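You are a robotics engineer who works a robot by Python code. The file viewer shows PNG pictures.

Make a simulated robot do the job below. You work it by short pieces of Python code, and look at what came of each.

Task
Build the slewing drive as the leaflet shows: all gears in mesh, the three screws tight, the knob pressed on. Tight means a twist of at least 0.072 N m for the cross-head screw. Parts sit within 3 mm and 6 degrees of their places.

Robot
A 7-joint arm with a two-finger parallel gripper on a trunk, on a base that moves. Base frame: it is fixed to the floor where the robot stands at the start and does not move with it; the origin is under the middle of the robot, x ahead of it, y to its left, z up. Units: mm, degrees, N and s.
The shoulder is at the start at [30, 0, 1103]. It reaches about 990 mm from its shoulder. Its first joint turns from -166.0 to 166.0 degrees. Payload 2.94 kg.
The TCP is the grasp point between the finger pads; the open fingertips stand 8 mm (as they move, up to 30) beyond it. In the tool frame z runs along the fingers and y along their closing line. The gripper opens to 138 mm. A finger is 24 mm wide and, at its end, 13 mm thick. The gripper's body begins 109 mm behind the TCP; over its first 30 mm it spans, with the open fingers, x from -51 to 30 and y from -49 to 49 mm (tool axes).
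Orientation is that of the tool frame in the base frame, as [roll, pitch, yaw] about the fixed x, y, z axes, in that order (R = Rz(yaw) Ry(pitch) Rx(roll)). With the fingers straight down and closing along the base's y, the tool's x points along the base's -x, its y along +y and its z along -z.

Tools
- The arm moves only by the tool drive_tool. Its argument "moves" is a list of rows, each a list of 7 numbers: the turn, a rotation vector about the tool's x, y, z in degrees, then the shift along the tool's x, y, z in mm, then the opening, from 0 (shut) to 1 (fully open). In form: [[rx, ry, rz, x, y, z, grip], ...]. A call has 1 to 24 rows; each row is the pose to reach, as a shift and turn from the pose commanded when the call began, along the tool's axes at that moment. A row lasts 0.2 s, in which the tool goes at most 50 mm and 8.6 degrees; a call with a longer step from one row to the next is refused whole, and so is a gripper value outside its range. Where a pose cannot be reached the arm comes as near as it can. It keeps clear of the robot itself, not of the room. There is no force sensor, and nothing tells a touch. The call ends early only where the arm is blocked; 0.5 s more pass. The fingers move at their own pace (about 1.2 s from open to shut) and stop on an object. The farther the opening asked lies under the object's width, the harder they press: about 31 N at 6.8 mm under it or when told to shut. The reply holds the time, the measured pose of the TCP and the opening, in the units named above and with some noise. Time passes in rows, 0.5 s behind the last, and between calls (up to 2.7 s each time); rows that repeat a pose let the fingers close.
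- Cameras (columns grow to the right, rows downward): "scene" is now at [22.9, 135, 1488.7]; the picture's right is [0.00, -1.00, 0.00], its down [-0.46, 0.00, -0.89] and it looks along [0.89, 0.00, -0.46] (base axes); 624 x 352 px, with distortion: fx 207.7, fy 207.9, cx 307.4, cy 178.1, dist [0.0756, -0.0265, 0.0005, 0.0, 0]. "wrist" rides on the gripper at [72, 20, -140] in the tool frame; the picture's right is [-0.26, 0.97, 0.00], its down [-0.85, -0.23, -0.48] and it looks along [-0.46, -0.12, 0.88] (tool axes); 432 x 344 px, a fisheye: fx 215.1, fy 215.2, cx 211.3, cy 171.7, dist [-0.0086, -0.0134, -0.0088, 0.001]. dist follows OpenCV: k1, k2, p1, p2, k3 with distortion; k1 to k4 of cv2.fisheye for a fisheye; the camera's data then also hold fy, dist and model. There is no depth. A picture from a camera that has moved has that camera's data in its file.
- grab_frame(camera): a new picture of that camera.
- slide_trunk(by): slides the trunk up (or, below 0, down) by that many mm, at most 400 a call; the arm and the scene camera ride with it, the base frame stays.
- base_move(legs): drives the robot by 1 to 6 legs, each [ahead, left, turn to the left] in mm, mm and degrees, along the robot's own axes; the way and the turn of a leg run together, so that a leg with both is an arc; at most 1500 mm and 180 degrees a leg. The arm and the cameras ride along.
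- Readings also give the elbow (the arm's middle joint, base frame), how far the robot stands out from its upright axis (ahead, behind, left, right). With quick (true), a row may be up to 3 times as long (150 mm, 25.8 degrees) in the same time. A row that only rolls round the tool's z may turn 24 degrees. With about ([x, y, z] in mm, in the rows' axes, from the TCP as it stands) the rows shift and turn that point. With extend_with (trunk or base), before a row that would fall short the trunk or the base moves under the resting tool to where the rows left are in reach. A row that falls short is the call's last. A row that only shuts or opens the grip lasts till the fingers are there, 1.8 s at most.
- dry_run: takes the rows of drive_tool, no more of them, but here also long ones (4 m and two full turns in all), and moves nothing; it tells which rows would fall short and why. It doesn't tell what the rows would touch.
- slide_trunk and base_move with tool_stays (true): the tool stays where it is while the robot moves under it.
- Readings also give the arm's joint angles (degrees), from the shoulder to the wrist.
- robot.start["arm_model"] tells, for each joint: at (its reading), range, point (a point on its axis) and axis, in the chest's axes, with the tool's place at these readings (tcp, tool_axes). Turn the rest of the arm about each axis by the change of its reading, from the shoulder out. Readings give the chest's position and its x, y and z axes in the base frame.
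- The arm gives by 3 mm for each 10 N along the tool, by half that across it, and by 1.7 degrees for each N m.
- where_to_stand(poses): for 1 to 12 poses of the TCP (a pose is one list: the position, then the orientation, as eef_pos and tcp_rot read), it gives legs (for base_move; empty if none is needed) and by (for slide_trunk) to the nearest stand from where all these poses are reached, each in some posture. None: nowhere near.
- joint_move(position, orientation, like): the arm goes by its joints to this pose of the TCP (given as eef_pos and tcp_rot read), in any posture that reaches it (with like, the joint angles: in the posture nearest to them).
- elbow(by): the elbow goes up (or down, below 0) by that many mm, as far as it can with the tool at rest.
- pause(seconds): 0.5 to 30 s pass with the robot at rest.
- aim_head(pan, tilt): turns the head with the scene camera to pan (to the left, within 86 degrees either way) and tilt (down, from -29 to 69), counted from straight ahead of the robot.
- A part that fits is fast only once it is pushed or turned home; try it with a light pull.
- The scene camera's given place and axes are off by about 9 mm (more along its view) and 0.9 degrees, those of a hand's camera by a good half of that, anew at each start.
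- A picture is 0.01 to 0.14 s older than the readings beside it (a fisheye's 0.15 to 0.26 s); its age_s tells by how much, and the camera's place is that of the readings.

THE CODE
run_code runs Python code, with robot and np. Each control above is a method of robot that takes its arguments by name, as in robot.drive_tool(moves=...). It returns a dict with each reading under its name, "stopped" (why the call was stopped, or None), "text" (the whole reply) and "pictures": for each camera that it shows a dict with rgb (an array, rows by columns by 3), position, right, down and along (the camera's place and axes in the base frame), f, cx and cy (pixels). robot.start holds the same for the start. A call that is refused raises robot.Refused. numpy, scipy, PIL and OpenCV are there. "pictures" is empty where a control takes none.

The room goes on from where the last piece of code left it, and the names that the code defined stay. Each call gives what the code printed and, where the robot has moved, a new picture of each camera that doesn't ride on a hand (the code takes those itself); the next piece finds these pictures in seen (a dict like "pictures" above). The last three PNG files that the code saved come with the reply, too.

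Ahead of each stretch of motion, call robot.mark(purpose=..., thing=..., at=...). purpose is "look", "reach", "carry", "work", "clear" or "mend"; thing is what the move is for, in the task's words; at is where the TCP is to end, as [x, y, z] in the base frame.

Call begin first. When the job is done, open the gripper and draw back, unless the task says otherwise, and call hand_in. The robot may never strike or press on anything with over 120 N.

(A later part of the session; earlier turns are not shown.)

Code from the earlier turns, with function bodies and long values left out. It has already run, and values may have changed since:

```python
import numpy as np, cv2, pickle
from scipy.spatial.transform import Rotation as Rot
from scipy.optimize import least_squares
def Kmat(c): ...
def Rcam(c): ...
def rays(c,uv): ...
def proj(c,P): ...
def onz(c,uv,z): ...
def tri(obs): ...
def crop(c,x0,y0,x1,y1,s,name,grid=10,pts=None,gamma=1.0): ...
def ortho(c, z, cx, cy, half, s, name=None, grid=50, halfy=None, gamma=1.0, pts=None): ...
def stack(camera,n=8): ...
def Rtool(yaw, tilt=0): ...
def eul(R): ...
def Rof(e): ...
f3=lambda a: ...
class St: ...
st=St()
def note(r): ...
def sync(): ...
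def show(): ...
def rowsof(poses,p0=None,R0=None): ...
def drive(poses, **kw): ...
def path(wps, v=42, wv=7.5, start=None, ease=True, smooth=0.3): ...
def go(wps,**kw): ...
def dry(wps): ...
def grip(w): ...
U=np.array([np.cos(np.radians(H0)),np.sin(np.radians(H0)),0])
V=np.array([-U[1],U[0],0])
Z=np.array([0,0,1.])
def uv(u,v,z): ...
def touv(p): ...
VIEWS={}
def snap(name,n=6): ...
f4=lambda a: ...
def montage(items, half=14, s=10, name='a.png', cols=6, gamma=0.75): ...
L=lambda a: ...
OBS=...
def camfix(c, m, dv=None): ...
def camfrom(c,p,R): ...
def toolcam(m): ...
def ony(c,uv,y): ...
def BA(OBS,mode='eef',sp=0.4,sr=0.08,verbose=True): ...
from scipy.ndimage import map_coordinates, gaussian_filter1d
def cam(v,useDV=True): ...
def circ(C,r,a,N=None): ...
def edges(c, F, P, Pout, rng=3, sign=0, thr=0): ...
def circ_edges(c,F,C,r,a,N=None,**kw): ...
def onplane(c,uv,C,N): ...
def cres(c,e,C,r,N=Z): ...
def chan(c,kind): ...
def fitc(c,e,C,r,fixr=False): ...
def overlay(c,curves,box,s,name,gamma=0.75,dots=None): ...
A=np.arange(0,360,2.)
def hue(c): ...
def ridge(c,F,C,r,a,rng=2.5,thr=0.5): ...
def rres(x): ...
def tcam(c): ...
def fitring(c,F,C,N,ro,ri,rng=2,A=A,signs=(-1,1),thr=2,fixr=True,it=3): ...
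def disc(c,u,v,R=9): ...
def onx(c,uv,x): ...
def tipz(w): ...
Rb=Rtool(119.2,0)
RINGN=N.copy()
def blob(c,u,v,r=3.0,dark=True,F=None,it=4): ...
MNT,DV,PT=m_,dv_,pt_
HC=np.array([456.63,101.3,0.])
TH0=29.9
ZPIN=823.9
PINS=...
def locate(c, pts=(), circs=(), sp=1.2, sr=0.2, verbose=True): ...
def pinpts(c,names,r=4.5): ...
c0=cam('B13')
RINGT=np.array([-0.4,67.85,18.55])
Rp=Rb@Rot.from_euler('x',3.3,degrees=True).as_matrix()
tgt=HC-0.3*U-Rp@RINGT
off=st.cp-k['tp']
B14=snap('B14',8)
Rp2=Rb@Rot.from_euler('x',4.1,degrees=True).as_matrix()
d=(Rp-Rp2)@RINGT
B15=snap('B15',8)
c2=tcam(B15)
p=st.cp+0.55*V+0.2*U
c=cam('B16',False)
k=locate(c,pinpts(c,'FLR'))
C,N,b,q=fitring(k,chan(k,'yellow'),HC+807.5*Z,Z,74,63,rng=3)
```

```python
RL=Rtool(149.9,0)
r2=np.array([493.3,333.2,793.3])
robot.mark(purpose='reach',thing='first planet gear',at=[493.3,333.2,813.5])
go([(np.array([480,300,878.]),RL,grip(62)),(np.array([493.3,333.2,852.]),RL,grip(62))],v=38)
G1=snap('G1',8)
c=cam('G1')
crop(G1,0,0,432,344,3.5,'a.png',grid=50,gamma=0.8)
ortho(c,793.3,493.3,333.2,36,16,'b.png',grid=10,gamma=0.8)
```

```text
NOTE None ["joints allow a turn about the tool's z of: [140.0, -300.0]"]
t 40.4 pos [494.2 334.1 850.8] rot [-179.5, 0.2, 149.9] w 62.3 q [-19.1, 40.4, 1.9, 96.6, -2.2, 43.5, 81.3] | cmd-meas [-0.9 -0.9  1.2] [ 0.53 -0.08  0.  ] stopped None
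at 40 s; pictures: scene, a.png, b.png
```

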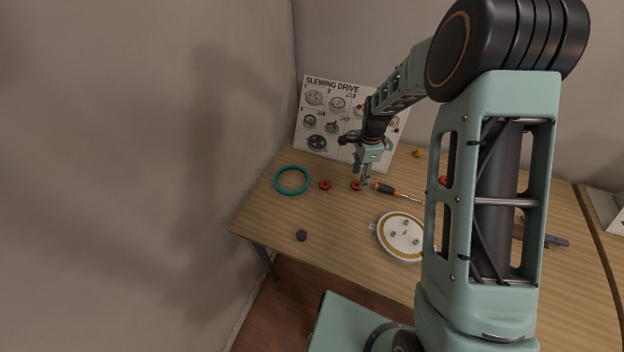

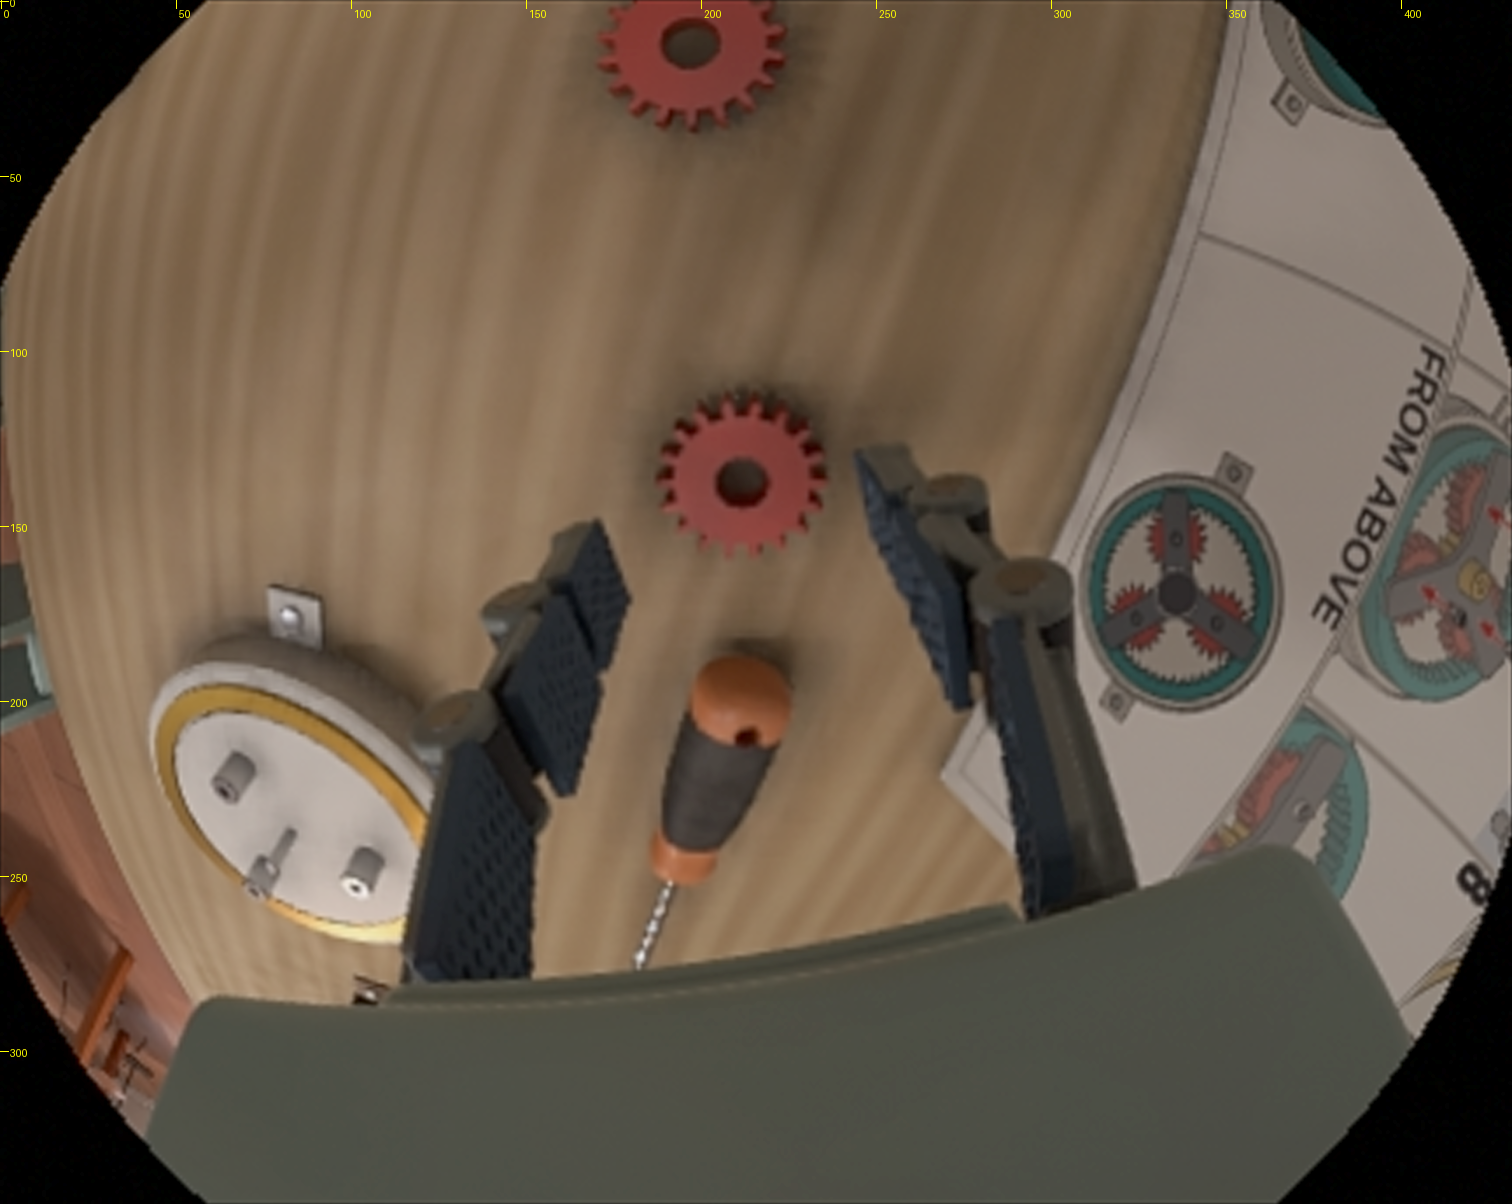

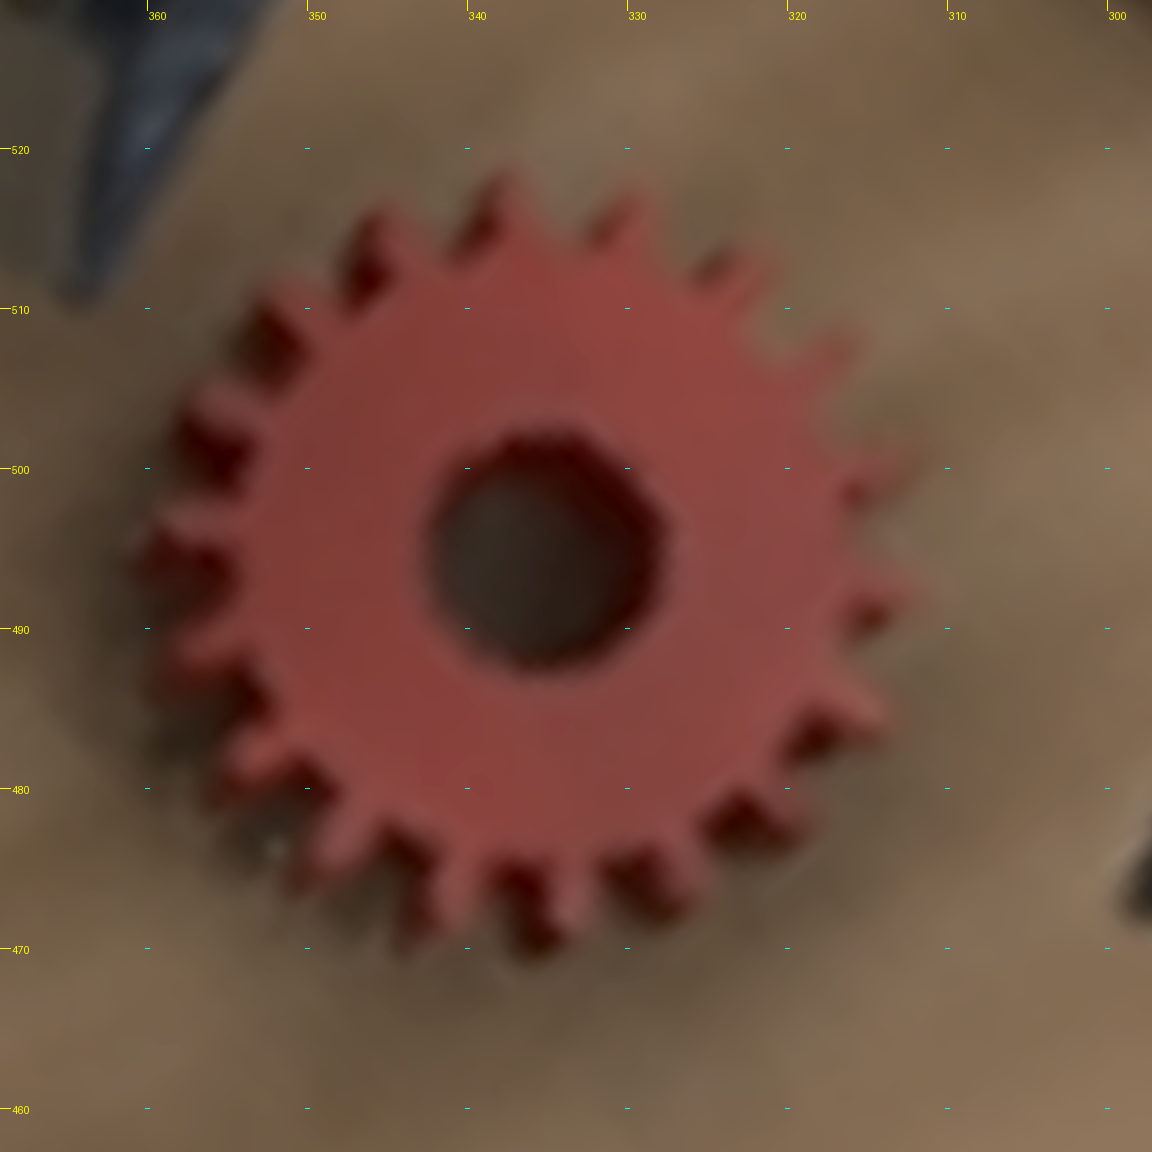

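```python
def edges3(c,P,Pout,rng=2,thr=6,chs=(0,1,2),I=None):
    I=c['rgb'].astype(float) if I is None else I
    p=proj(c,P); t=np.gradient(p,axis=0); n=np.stack([t[:,1],-t[:,0]],1); n/=np.linalg.norm(n,axis=1)[:,None]
    n*=np.sign(((proj(c,Pout)-p)*n).sum(1))[:,None]
    s=np.arange(-rng-1,rng+1.01,0.1); q=p[:,None,:]+s[None,:,None]*n[:,None,:]
    g=np.sqrt(sum((gaussian_filter1d(map_coordinates(I[...,k],[q[...,1],q[...,0]],order=3,mode='nearest'),4,axis=1,order=1)*10)**2 for k in chs))
    g[:,:10]=-1; g[:,-10:]=-1; i=g.argmax(1); gm=g.max(1)
    ok=(i>10)&(i<len(s)-11)&(gm>thr)&(p[:,0]>2)&(p[:,0]<429)&(p[:,1]>2)&(p[:,1]<341)
    return (p+s[i][:,None]*n)[ok]
def cedges(c,C,r,a=A,N=None,**kw): return edges3(c,circ(C,r,a,N),circ(C,r+1,a,N),**kw)
def fitcirc(c,C,r,a=np.arange(0,360,5.),rng=2.5,fixr=False,thr=6):
    C=np.array(C,float)
    for it in range(3):
        e=cedges(c,C,r,a,rng=rng if it==0 else 1.3,thr=thr); C,r,q=fitc(c,e,C,r,fixr)
    return C,r,q
def topfeat(c,C,rin=(10,17)):
    I=c['rgb'].astype(float); P=np.concatenate([circ(C,r_,A) for r_ in np.linspace(*rin,4)]); u=proj(c,P)
    col=np.median(np.stack([map_coordinates(I[...,k],[u[:,1],u[:,0]],order=1) for k in range(3)],1),0)
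    return col
def phase(c,C,Zt,rr,col,a=np.arange(0,360,1.),scale=55,parts=0):
    # angle (deg, about +z of the camera's frame) of a tooth centre, modulo the pitch
    I=c['rgb'].astype(float); v=0
    for r_ in rr:
        u=proj(c,circ(C,r_,a)); s_=np.stack([map_coordinates(I[...,k],[u[:,1],u[:,0]],order=3) for k in range(3)],1)
        v=v+np.exp(-(np.linalg.norm(s_-col,axis=1)/scale)**2)
    v=v-gaussian_filter1d(v,360/Zt/(a[1]-a[0])*0.6,mode='wrap'); h=v*np.exp(1j*Zt*np.radians(a))
    if parts: print('   parts',[(round(np.degrees(np.angle(k.sum()))/Zt,1),round(abs(k.mean()),2)) for k in np.array_split(h,parts)])
    return np.degrees(np.angle(h.sum()))/Zt
def gearcurve(C,Zt,ph,r0,r1,w0=0.25,w1=0.1):
    P=[]
    for k in range(Zt):
        for f,r_ in((-w0,r0),(-(w0+w1)/2,(r0+r1)/2),(-w1,r1),(w1,r1),((w0+w1)/2,(r0+r1)/2),(w0,r0)): P.append(circ(C,r_,[ph+(k+f)*360/Zt])[0])
    return np.array(P)
c=cam('G1'); C,rb,q=fitcirc(c,[494.8,335,793.3],7.5); col=topfeat(c,C); ph=phase(c,C,18,(21,22,23),col,parts=6); print(C,rb,q,col,ph)
overlay(c,[circ(C,rb,A[::4]),gearcurve(C,18,ph,19.4,24.3)],(180,105,245,165),18,'a.png')
print(tri([(c,proj(c,C)[0]),(cam('B1'),OBS['r2']['B1']),(cam('L1'),OBS['r2']['L1'])]))
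C1,_,_=fitcirc(c,onz(c,[f3((592,37))],793.3)[0] if False else onz(c,[((690+.5)/3.5-.5,(43+.5)/3.5-.5)],793.3)[0],7.5); print(C1, phase(c,C1,18,(21,22,23),topfeat(c,C1),parts=6))
```

```text
parts [(np.float64(2.3), np.float64(0.48)), (np.float64(4.6), np.float64(0.5)), (np.float64(5.4), np.float64(0.71)), (np.float64(5.7), np.float64(0.62)), (np.float64(5.2), np.float64(0.2)), (np.float64(3.5), np.float64(0.18))]
[494.69 335.24 793.3 ] 7.520781157190381 0.10093379010853451 [115.54  48.66  44.  ] 4.657708017140951
(array([493.68, 334.14, 793.63]), [array([-1.53,  0.18]), array([0.08, 0.61]), array([ 0.64, -0.15])])
   parts [(np.float64(-4.9), np.float64(0.51)), (np.float64(-5.7), np.float64(0.19)), (np.float64(5.6), np.float64(0.04)), (np.float64(-6.0), np.float64(0.28)), (np.float64(-6.8), np.float64(0.39)), (np.float64(-6.2), np.float64(0.49))]
[400.15 413.01 793.3 ] -5.9387936418157565
at 40 s; pictures: a.png
```

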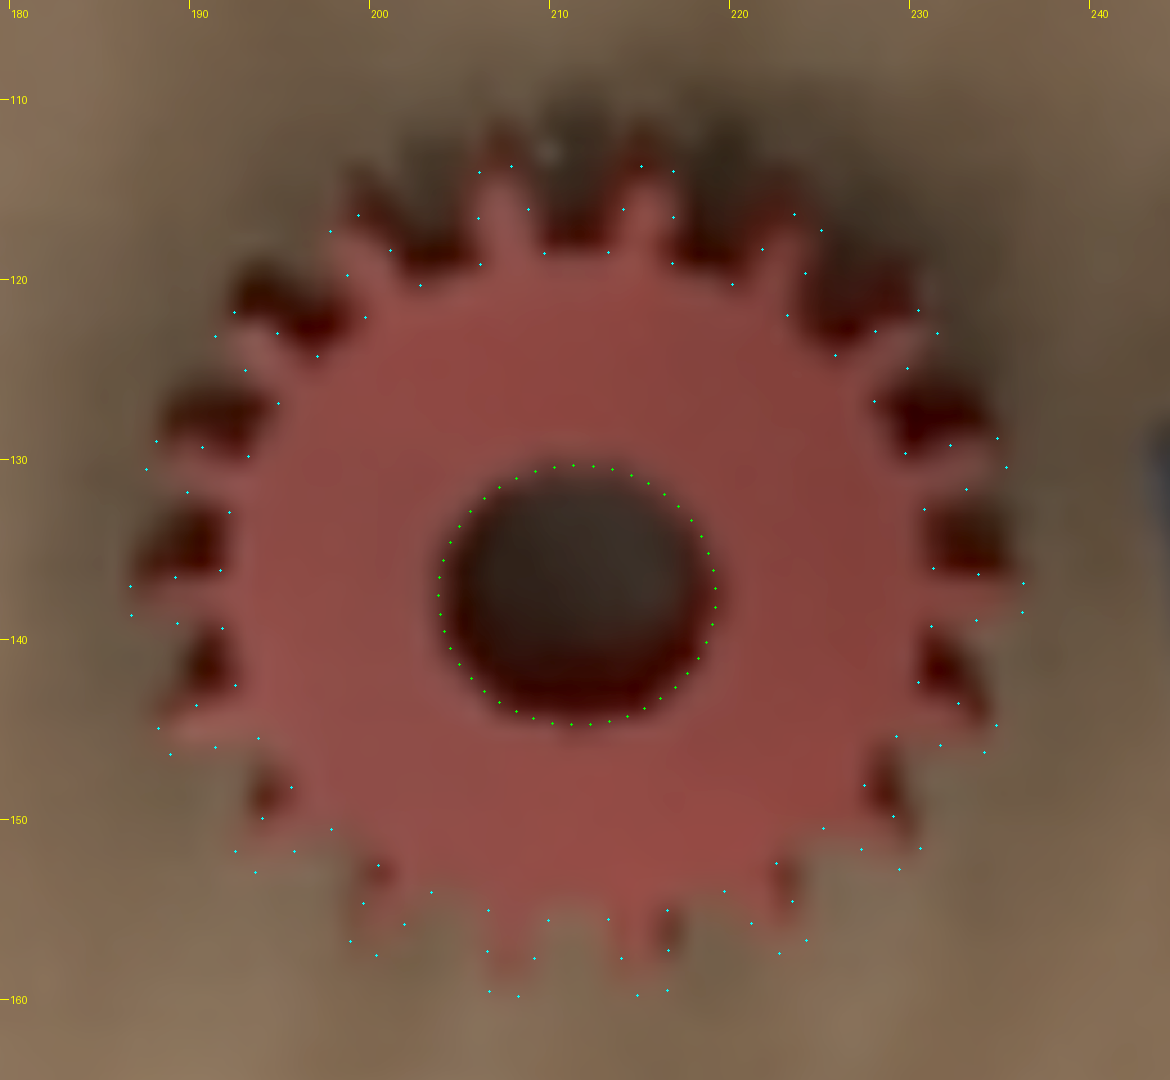

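```python
Rg=Rtool(144.7,0); g=np.array([494.1,334.6,813.8])
go([(g,Rg,grip(58))],v=16)
drive([(g,Rg,grip(38))])
G2=snap('G2',8)
def inhand_gear(v,C0=(0,0,20.3),name=None):
    c=tcam(VIEWS[v]); C,rb,q=fitcirc(c,C0,7.5); col=topfeat(c,C); ph=phase(c,C,18,(21,22,23),col,parts=6)
    print('in hand',C,'bore',round(rb,2),round(q,2),'phase(tool)',round(ph,2))
    if name: overlay(c,[circ(C,rb,A[::4]),gearcurve(C,18,ph,19.4,24.3)],(160,110,255,195),14,name)
    return C,ph
GT,gph=inhand_gear('G2',(0,0,st.p[2]-793.3),'a.png'); print(st.r['chest axes'][2])
```

```text
NOTE None ["joints allow a turn about the tool's z of: [130.0, -300.0]"]
t 41.6 pos [493.5 334.7 813.5] rot [-179.7, 0.2, 144.7] w 58.9 q [-20.2, 44.6, 0.4, 96.6, -0.8, 39.1, 85.5] | cmd-meas [ 0.6 -0.1  0.3] [ 0.36 -0.01  0.  ] stopped None
NOTE None ["joints allow a turn about the tool's z of: [130.0, -300.0]"]
t 42.4 pos [493.6 334.7 813.4] rot [-179.8, 0.3, 144.6] w 49.0 q [-20.2, 44.6, 0.4, 96.6, -0.8, 39.0, 85.5] | cmd-meas [ 0.5 -0.1  0.4] [0.34 0.13 0.1 ] stopped None
   parts [(np.float64(-0.3), np.float64(0.65)), (np.float64(0.7), np.float64(0.44)), (np.float64(1.1), np.float64(0.17)), (np.float64(-0.6), np.float64(0.16)), (np.float64(-2.2), np.float64(0.08)), (np.float64(-0.8), np.float64(0.46))]
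in hand [-0.22  0.04 20.1 ] bore 7.55 0.1 phase(tool) -0.17
[0.0, 0.0, 1.0]
at 42 s; pictures: scene, a.png
```

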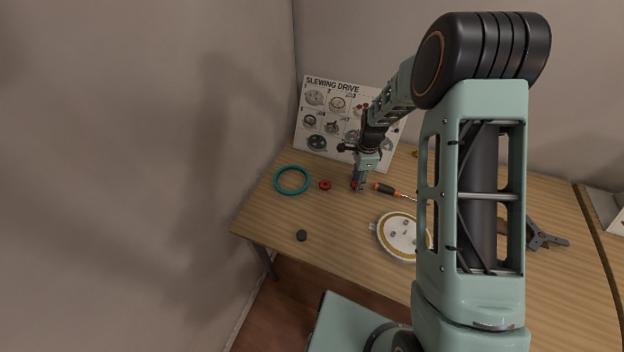

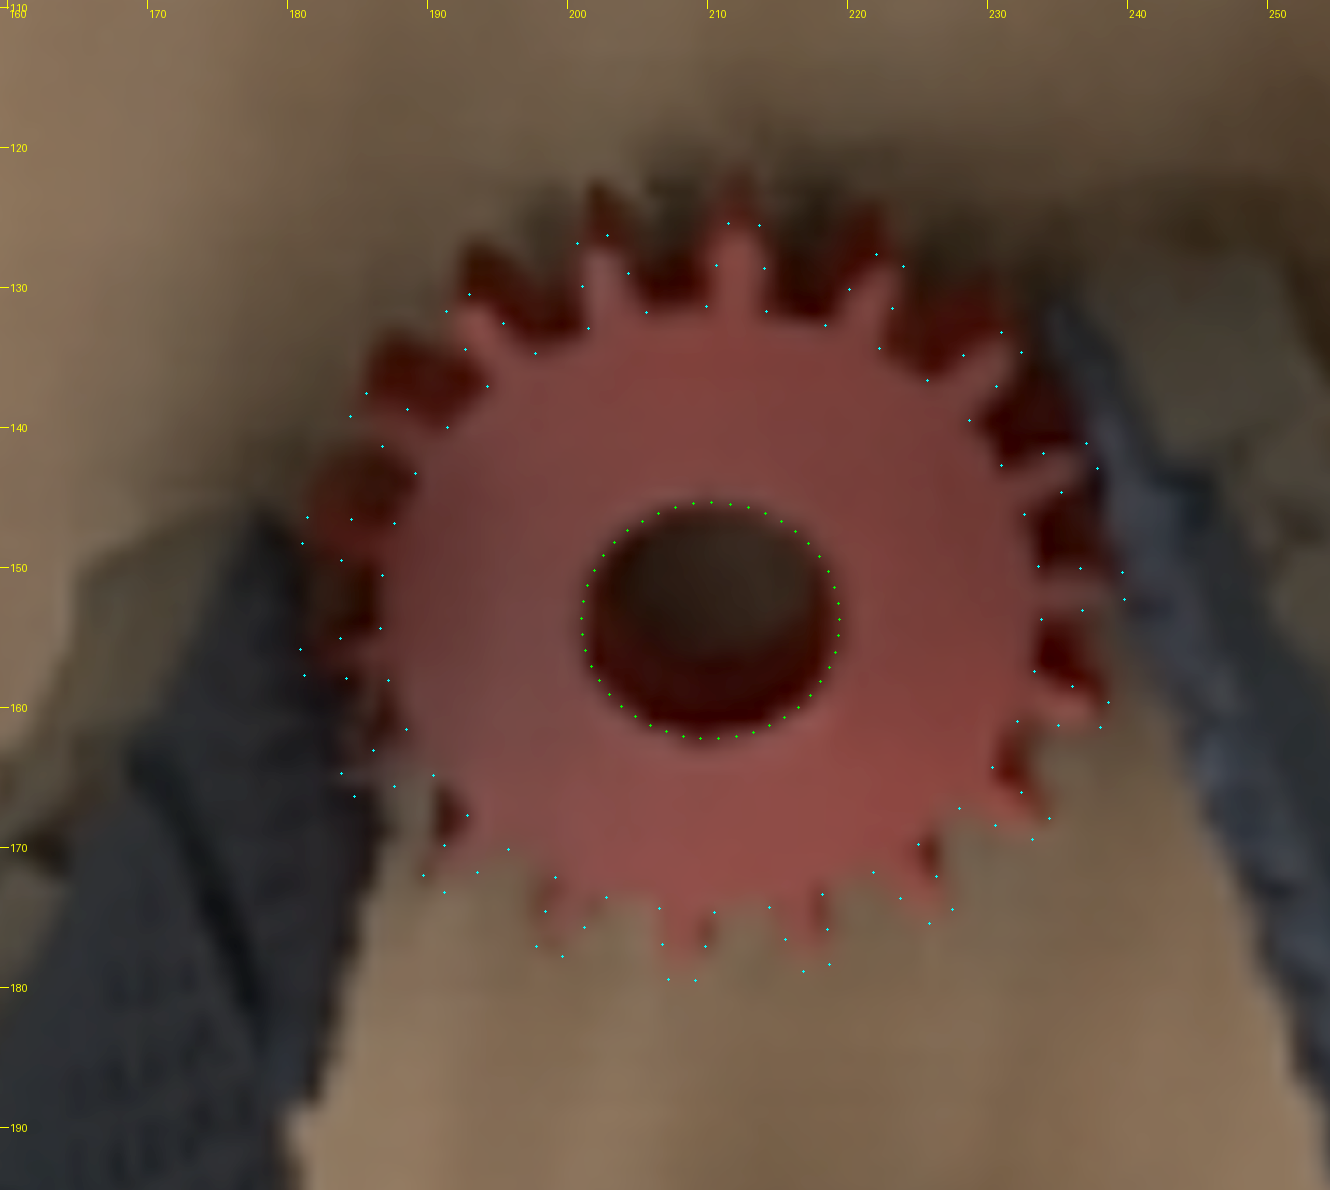

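```python
gw=grip(38)
h=PINS['L'].copy(); h[2]=861; h[:2]-=(RL@GT)[:2]
robot.mark(purpose='carry',thing='first planet gear',at=[h[0],h[1],840])
go([(g+[-3,-8,58],Rg,gw),(h+[3,10,14],RL,gw),(h,RL,gw)],v=30)
G3=snap('G3',8)
GT,gph=inhand_gear('G3',GT)
c=cam('G3',False)
overlay(c,[circ(HC+807.7*Z,62.4,A),circ(HC+803.5*Z,81.8,A)]+[circ(P,6.5,A[::5]) for P in PINS.values()],(100,60,330,280),6.5,'a.png',gamma=1)
```

```text
NOTE None ["joints allow a turn about the tool's z of: [170.0, -300.0]"]
t 45.3 pos [423.3 119.2 860.6] rot [-179.6, 0.0, 149.8] w 49.0 q [-5.3, 18.5, -0.2, 136.3, 0.0, 25.5, 64.3] | cmd-meas [0.67 0.98 0.4 ] [ 0.35 -0.2   0.1 ] stopped None
   parts [(np.float64(-0.2), np.float64(0.4)), (np.float64(1.2), np.float64(0.26)), (np.float64(-1.9), np.float64(0.54)), (np.float64(0.2), np.float64(0.5)), (np.float64(-0.8), np.float64(0.36)), (np.float64(-1.3), np.float64(0.44))]
in hand [-0.15  0.06 20.1 ] bore 7.65 0.2 phase(tool) -0.62
at 45 s; pictures: scene, a.png
```

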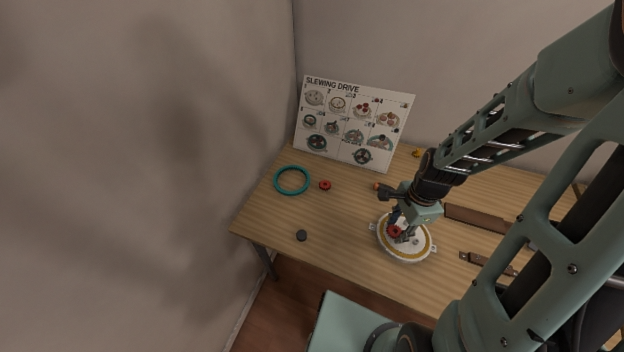

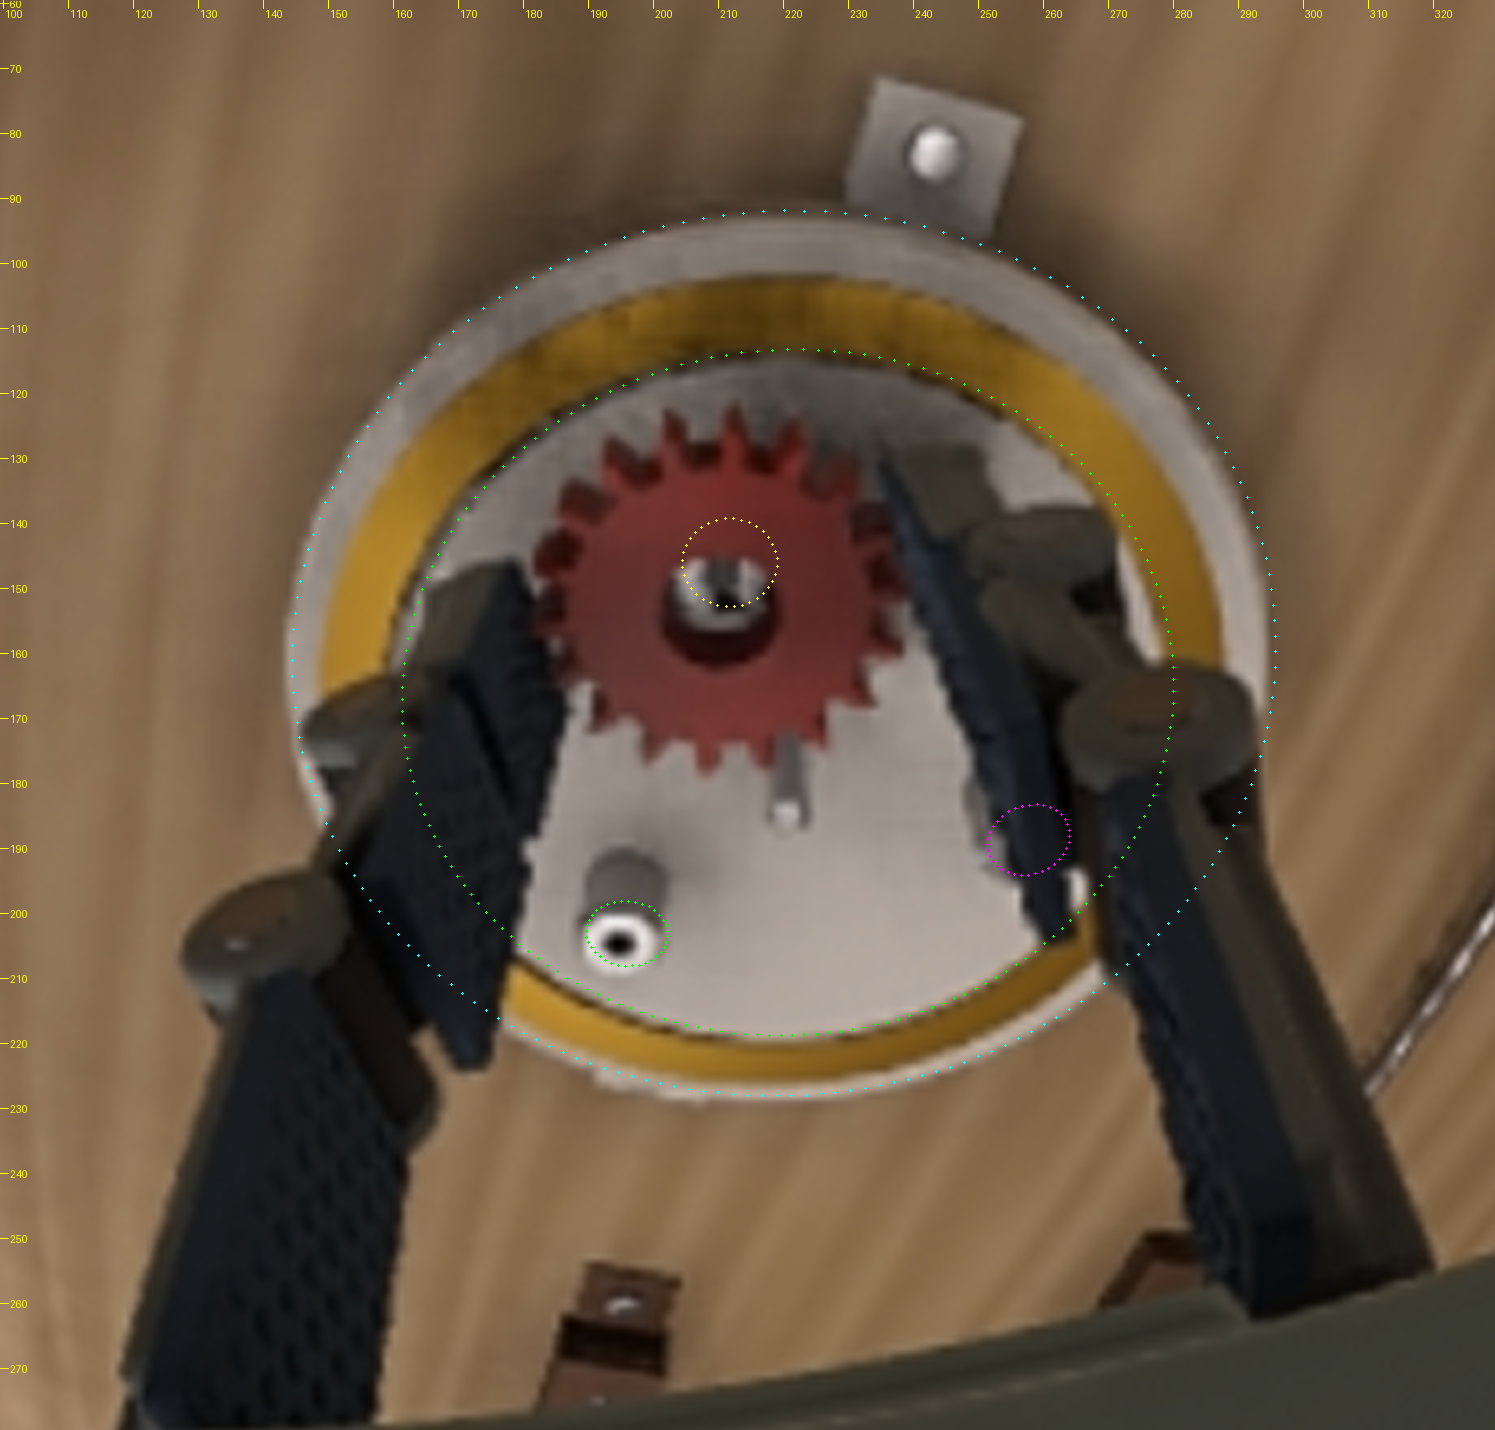

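```python
def sample(c,u):
    I=c['rgb'].astype(float); return np.stack([map_coordinates(I[...,k],[u[:,1],u[:,0]],order=1,mode='nearest') for k in range(3)],1)
FL=dict(C=HC+803.5*Z,r=81.8)
def flange_edges(c,rng=3):
    e=circ_edges(c,chan(c,'blue'),FL['C'],FL['r'],np.arange(0,360,1.5),rng=rng,sign=-1,thr=5)
    P=onz(c,e,FL['C'][2]); D=P-FL['C']; D/=np.linalg.norm(D,axis=1)[:,None]
    ci=sample(c,proj(c,P-2.2*D)); co=sample(c,proj(c,P+2.5*D))
    ok=(ci[:,2]/ci[:,0]>0.78)&(ci[:,0]>70)&(co[:,2]/(co[:,0]+1)<0.72)&(co[:,0]>45)
    # keep only where the side wall is not seen
    ok&=(((c['position']-P)*D).sum(1)<12)
    return e[ok]
def locH(v,pins='',extra=(),verbose=True,c=None):
    c=c or cam(v,False); k=c
    for it in range(3):
        e=flange_edges(k,3.5 if it==0 else 1.5); pts=(pinpts(k,pins) if it else [])+list(extra)
        k=locate(c,pts,[(FL['C'],FL['r'],e,0.2*np.sqrt(max(1,len(e)/12)))],verbose=verbose and it==2)
    return k
for v in('B13','B14','B15','B16','H1'):
    c=cam(v,False); pn={'B16':'FL','H1':'F'}.get(v,'FLR')
    k=locate(c,pinpts(cam(v),pn),verbose=False) if v!='H1' else cam(v)
    e=flange_edges(k); print(v,len(e),fitc(k,e,FL['C'],81.8)[0]-HC,fitc(k,e,FL['C'],81.8)[1:]); locH(v,pn)
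k=locH('G3','R'); print('gear axis vs pin',(k['tp']+k['tR']@(GT+[0,0,12]))-PINS['L'])
print('pin L hole',proj(k,PINS['L']), 'centre pin',proj(k,HC+828*Z))
overlay(k,[circ(PINS['L'],6.3,A[::4]),circ(PINS['L'],2.5,A[::8]),circ(PINS['R'],6.3,A[::4]),circ(HC+828*Z,2.3,A[::8]),circ(k['tp']+k['tR']@(GT+[0,0,12]),7.5,A[::4])],(180,135,240,215),16,'a.png')
```

```text
B13 121 [ -0.44   0.22 803.5 ] (np.float64(81.84366401482906), np.float64(0.14906148002770395))
  loc: tool [397.5   70.02 847.01] vs reading [ 0.9   1.22 -1.19] rot [-0.05 -0.26 -0.01] pt res [[-0.12, -0.24], [-0.05, -0.13], [-0.32, -0.07]] circ [(110, 0.18)]
B14 76 [ -0.34   0.22 803.5 ] (np.float64(81.6228659710635), np.float64(0.07488277653544168))
  loc: tool [399.01  70.01 840.33] vs reading [ 1.31  1.71 -0.17] rot [ 0.18 -0.17 -0.11] pt res [[0.07, -0.03], [0.01, -0.06], [-0.27, -0.03]] circ [(77, 0.1)]
B15 118 [ -0.28   0.32 803.5 ] (np.float64(81.40987948907747), np.float64(0.08945346521490156))
  loc: tool [397.99  68.72 838.01] vs reading [ 0.89 -0.18 -0.19] rot [ 0.03 -0.11 -0.12] pt res [[-0.22, -0.26], [0.35, 0.01], [-0.21, -0.04]] circ [(119, 0.1)]
B16 189 [ -0.48   0.4  803.5 ] (np.float64(81.64150141601966), np.float64(0.10660637574130627))
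  loc: tool [405.45  80.61 878.2 ] vs reading [ 0.35  0.51 -0.9 ] rot [-0.08 -0.1   0.05] pt res [[-0.32, -0.18], [-0.04, -0.34]] circ [(192, 0.11)]
H1 219 [  0.69  -0.3  803.5 ] (np.float64(81.86505904966661), np.float64(0.10259520413738196))
  loc: tool [457.38  87.22 894.94] vs reading [0.48 0.22 0.44] rot [ 0.04 -0.13  0.01] pt res [[-0.04, -0.35]] circ [(218, 0.1)]
  loc: tool [423.45 120.41 860.21] vs reading [ 0.15  1.21 -0.39] rot [ 0.42 -0.07 -0.04] pt res [[0.08, -0.42]] circ [(129, 0.2)]
gear axis vs pin [-0.65  0.32  4.21]
pin L hole [[210.44 147.29]] centre pin [[221.12 184.35]]
at 45 s; pictures: a.png
```

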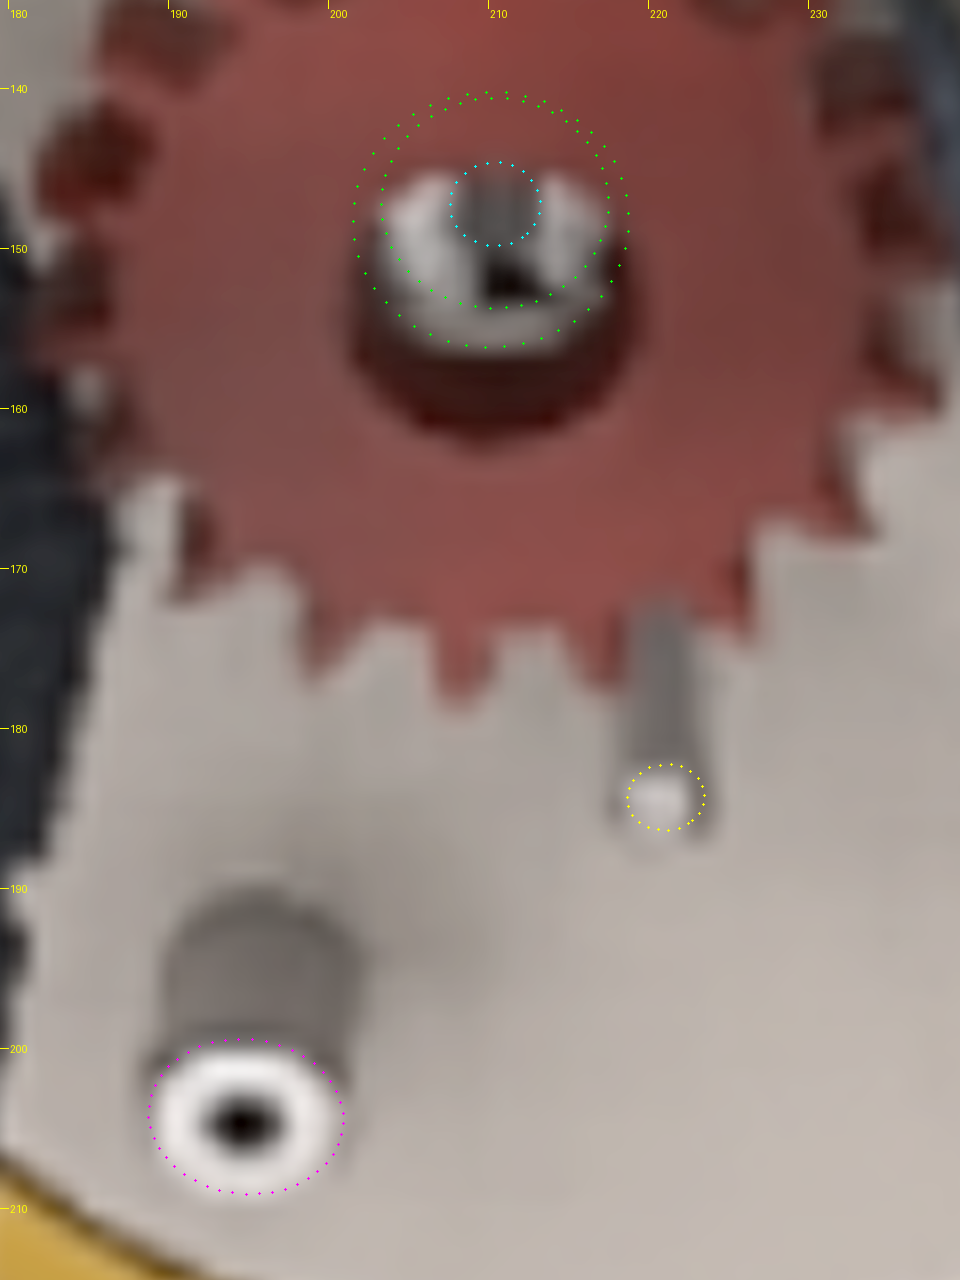

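```python
# refine the housing model over all views so far
VS={'B13':'FLR','B14':'FLR','B15':'FLR','B16':'FL','H1':'F','G3':'R','B1':'F','B5':''}
DAT={}
for v,pn in VS.items():
    k=locH(v,pn,verbose=False); DAT[v]=(cam(v,False),flange_edges(k,1.5),[(n,u) for n,(P,u,s_) in zip(pn,pinpts(k,pn))])
def pinpos(x,n): 
    a=np.radians(x[2]+{'F':0,'L':120,'R':240}[n]); return np.array([x[0]+37.5*np.cos(a),x[1]+37.5*np.sin(a),x[3]])
def jres(x):
    out=[]
    for i,(v,(c,e,pp)) in enumerate(DAT.items()):
        d=x[6+6*i:12+6*i]; k=camfix(c,np.zeros(6),d); out.append(d/np.array([.8]*3+[.15]*3))
        out.append(cres(k,e,np.r_[x[:2],x[4]],x[5])/(0.15*np.sqrt(max(1,len(e)/12))))
        for n,u in pp: out.append((proj(k,pinpos(x,n))[0]-u)/0.15)
    return np.concatenate(out)
S=least_squares(jres,np.r_[HC[:2],TH0,ZPIN,803.5,81.8,np.zeros(6*len(DAT))],loss='soft_l1',f_scale=1.5); x=S.x
print(x[:6],np.sqrt(np.diag(np.linalg.inv(S.jac.T@S.jac)))[:6]); print(x[6:].reshape(-1,6))
HC=np.r_[x[:2],0]; TH0=x[2]; ZPIN=x[3]; PINS={n:pinpos(x,n) for n in 'FLR'}; FL=dict(C=HC+x[4]*Z,r=x[5])
k=locH('G3','R'); e=(k['tp']+k['tR']@(GT+[0,0,12]))-PINS['L']; print('gear axis vs pin',e)
p=st.cp-np.r_[e[:2],0]; dz=e[2]+16
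drive([(p-Z*d,RL,gw) for d in (1.5,3.5,5.5,8,12,16,dz-1.5,dz-0.3)])
G4=snap('G4',8); k=locH('G4','R'); GT2,gph=inhand_gear('G4',GT)
print('gear top centre vs pin top',(k['tp']+k['tR']@GT2)-PINS['L'],st.r['chest axes'][2])
crop(G4,160,110,270,215,12,'a.png',gamma=0.75)
```

```text
[455.99 100.99  30.06 824.12 802.43  82.08] [0.38 0.37 0.1  0.42 0.49 0.11]
[[ 0.46  0.57 -0.73  0.09  0.07  0.06]
 [ 0.53  1.08  0.48  0.13 -0.05 -0.04]
 [ 0.69 -0.43  0.21 -0.05  0.16 -0.02]
 [-0.19  0.17 -0.94  0.02  0.04  0.02]
 [-0.22 -0.01  0.28 -0.03 -0.03  0.05]
 [-0.3  -0.09  0.04  0.45  0.1   0.02]
 [-1.   -0.38  0.18 -0.03 -0.05  0.04]
 [-0.04 -0.73  0.23 -0.06  0.05  0.07]]
  loc: tool [422.75 120.24 860.14] vs reading [-0.55  1.04 -0.46] rot [0.44 0.1  0.03] pt res [[0.08, 0.02]] circ [(131, 0.11)]
gear axis vs pin [-0.75  0.56  3.92]
NOTE None ["joints allow a turn about the tool's z of: [170.0, -300.0]"]
t 47.1 pos [423.4 119.7 842.6] rot [-179.7, 0.1, 149.8] w 49.0 q [-5.3, 21.6, -0.4, 136.6, 0.1, 22.0, 64.2] | cmd-meas [ 1.33 -0.08 -1.22] [ 0.31 -0.06  0.1 ] stopped None
  loc: tool [423.22 119.88 842.  ] vs reading [-0.18  0.18 -0.6 ] rot [0.22 0.23 0.03] pt res [[0.08, -0.01]] circ [(128, 0.11)]
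   parts [(np.float64(-0.4), np.float64(0.55)), (np.float64(-1.8), np.float64(0.3)), (np.float64(-3.8), np.float64(0.43)), (np.float64(1.3), np.float64(0.21)), (np.float64(3.0), np.float64(0.29)), (np.float64(1.5), np.float64(0.46))]
in hand [-1.39 -0.32 20.1 ] bore 6.31 0.1 phase(tool) -0.21
gear top centre vs pin top [ 0.65 -0.84 -2.22] [-0.0003, -0.0002, 1.0]
at 47 s; pictures: scene, a.png
```

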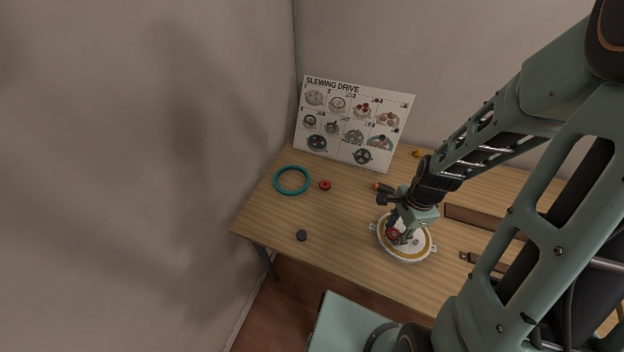

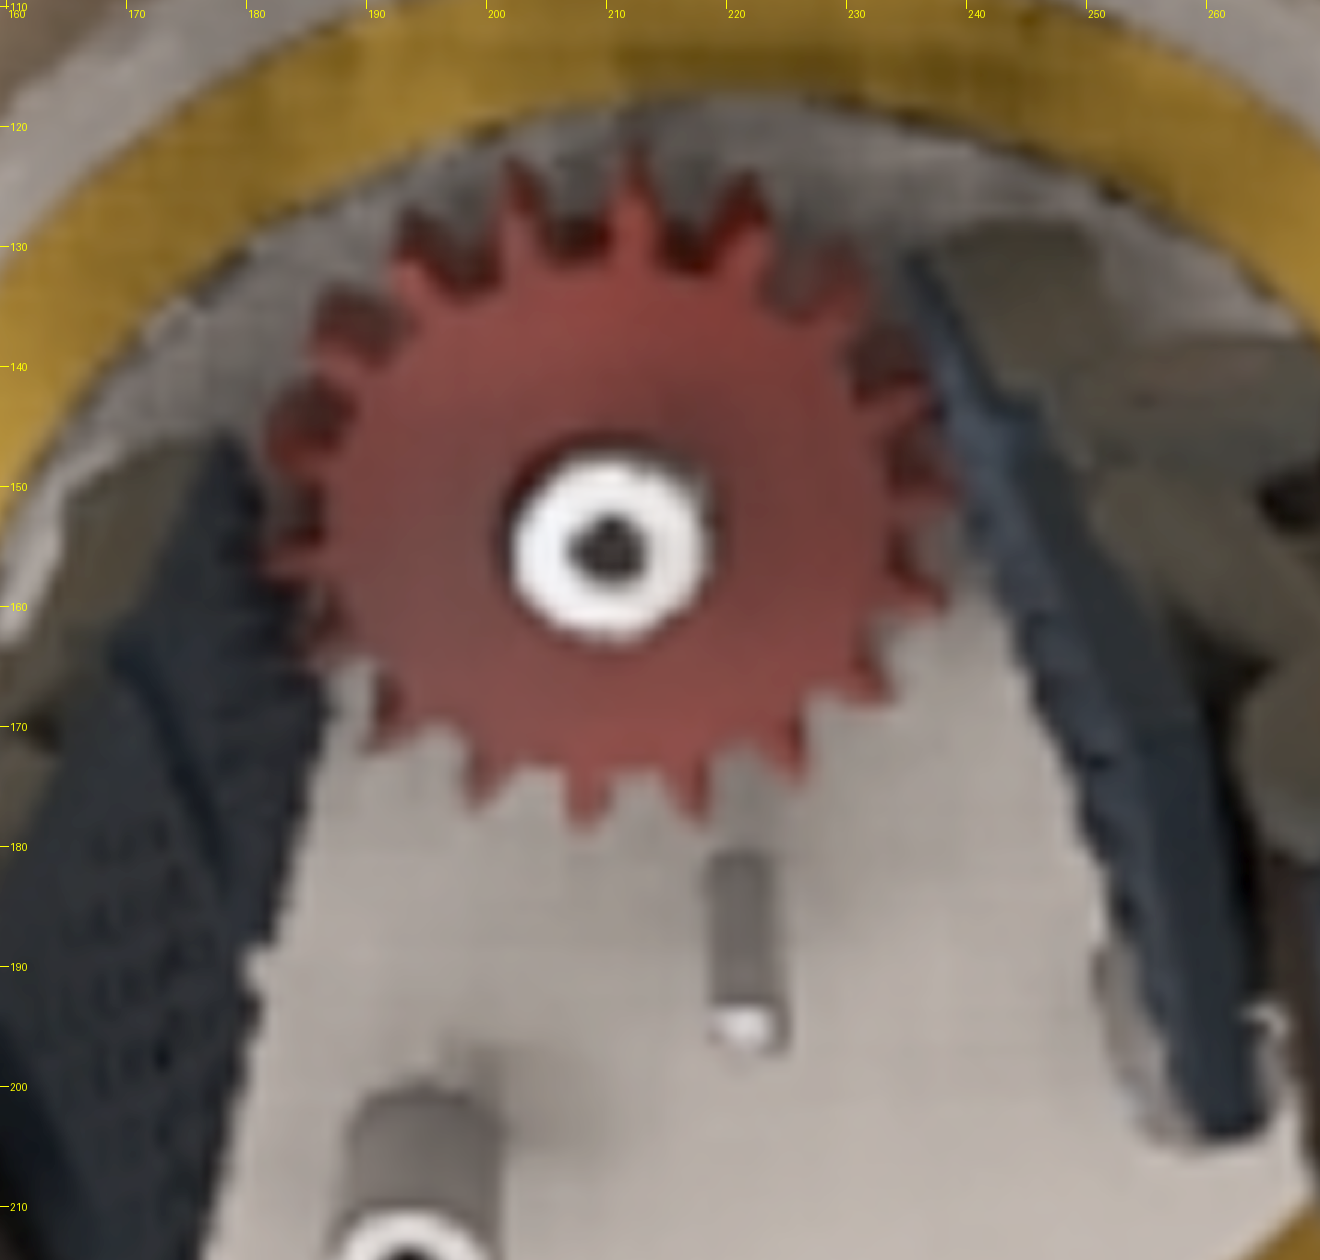

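```python
p=st.cp+[-0.6,0,0.5]
robot.mark(purpose='clear',thing='first planet gear',at=(p+[0,0,35]).tolist())
drive([(p,RL,grip(57))])
go([(p+[0,0,30],RL,grip(58))],v=16,ease=False)
Rg=Rtool(174.1,0); r1=np.array([399.,412.,852.])
robot.mark(purpose='reach',thing='second planet gear',at=[399,412,813.5])
G5=snap('G5',6)
go([(p+[-3,30,42],RL,grip(62)),(r1+[2,-25,20],Rg,grip(62)),(r1,Rg,grip(62))],v=40)
G6=snap('G6',8)
c=cam('G6'); C,rb,q=fitcirc(c,[399,412,793.3],7.5,rng=3.5); col=topfeat(c,C); ph=phase(c,C,18,(21,22,23),col,parts=6); print(C,rb,q,col,ph,'rel. to tool',C-st.p)
overlay(c,[circ(C,rb,A[::4]),gearcurve(C,18,ph,19.4,24.3)],(0,0,432,344),3.5,'a.png')
k=locH('G5','R'); Cg=PINS['L']-2.2*Z; print('planet L phase',phase(k,Cg,18,(21,22,23),topfeat(k,Cg),parts=6),'want',(TH0+120)%20)
overlay(k,[gearcurve(Cg,18,TH0+120,19.4,24.3)],(130,80,300,230),8,'b.png')
```

```text
NOTE None ["joints allow a turn about the tool's z of: [170.0, -300.0]"]
t 47.7 pos [423.2 119.5 842.4] rot [-179.7, 0.1, 149.8] w 56.8 q [-5.4, 21.6, -0.4, 136.6, 0.0, 22.0, 64.2] | cmd-meas [ 0.93  0.12 -0.52] [ 0.31 -0.06  0.1 ] stopped None
NOTE None ["joints allow a turn about the tool's z of: [170.0, -300.0]"]
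t 48.7 pos [423.4 118.3 872.4] rot [-179.9, 0.2, 149.8] w 57.6 q [-5.5, 16.4, -0.6, 136.5, 0.1, 27.2, 64.1] | cmd-meas [ 0.73  1.32 -0.52] [0.19 0.12 0.1 ] stopped None
NOTE None ["joints allow a turn about the tool's z of: [140.0, -280.0]"]
t 51.3 pos [400.  412.4 851.2] rot [-179.9, -0.2, 174.1] w 61.6 q [-27.3, 42.0, 8.6, 94.0, -8.0, 44.7, 74.4] | cmd-meas [-1.  -0.4  0.8] [ 0.08 -0.21 -0.  ] stopped None
   parts [(np.float64(-6.0), np.float64(0.25)), (np.float64(-4.8), np.float64(0.6)), (np.float64(-4.5), np.float64(0.44)), (np.float64(-3.9), np.float64(0.34)), (np.float64(-3.5), np.float64(0.22)), (np.float64(-5.1), np.float64(0.3))]
[398.24 412.23 793.3 ] 7.550576879350075 0.19293669221716858 [98.96 36.88 32.05] -4.62768478630582 rel. to tool [ -1.76  -0.17 -57.9 ]
  loc: tool [422.46 118.93 872.01] vs reading [-0.94  0.63 -0.39] rot [ 0.4   0.09 -0.08] pt res [[-0.07, -0.04]] circ [(121, 0.15)]
   parts [(np.float64(-9.3), np.float64(0.37)), (np.float64(9.7), np.float64(0.47)), (np.float64(-9.6), np.float64(0.65)), (np.float64(10.0), np.float64(0.4)), (np.float64(7.4), np.float64(0.58)), (np.float64(-9.7), np.float64(0.5))]
planet L phase 9.70439125449979 want 10.060722430210632
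at 51 s; pictures: scene, a.png, b.png
```

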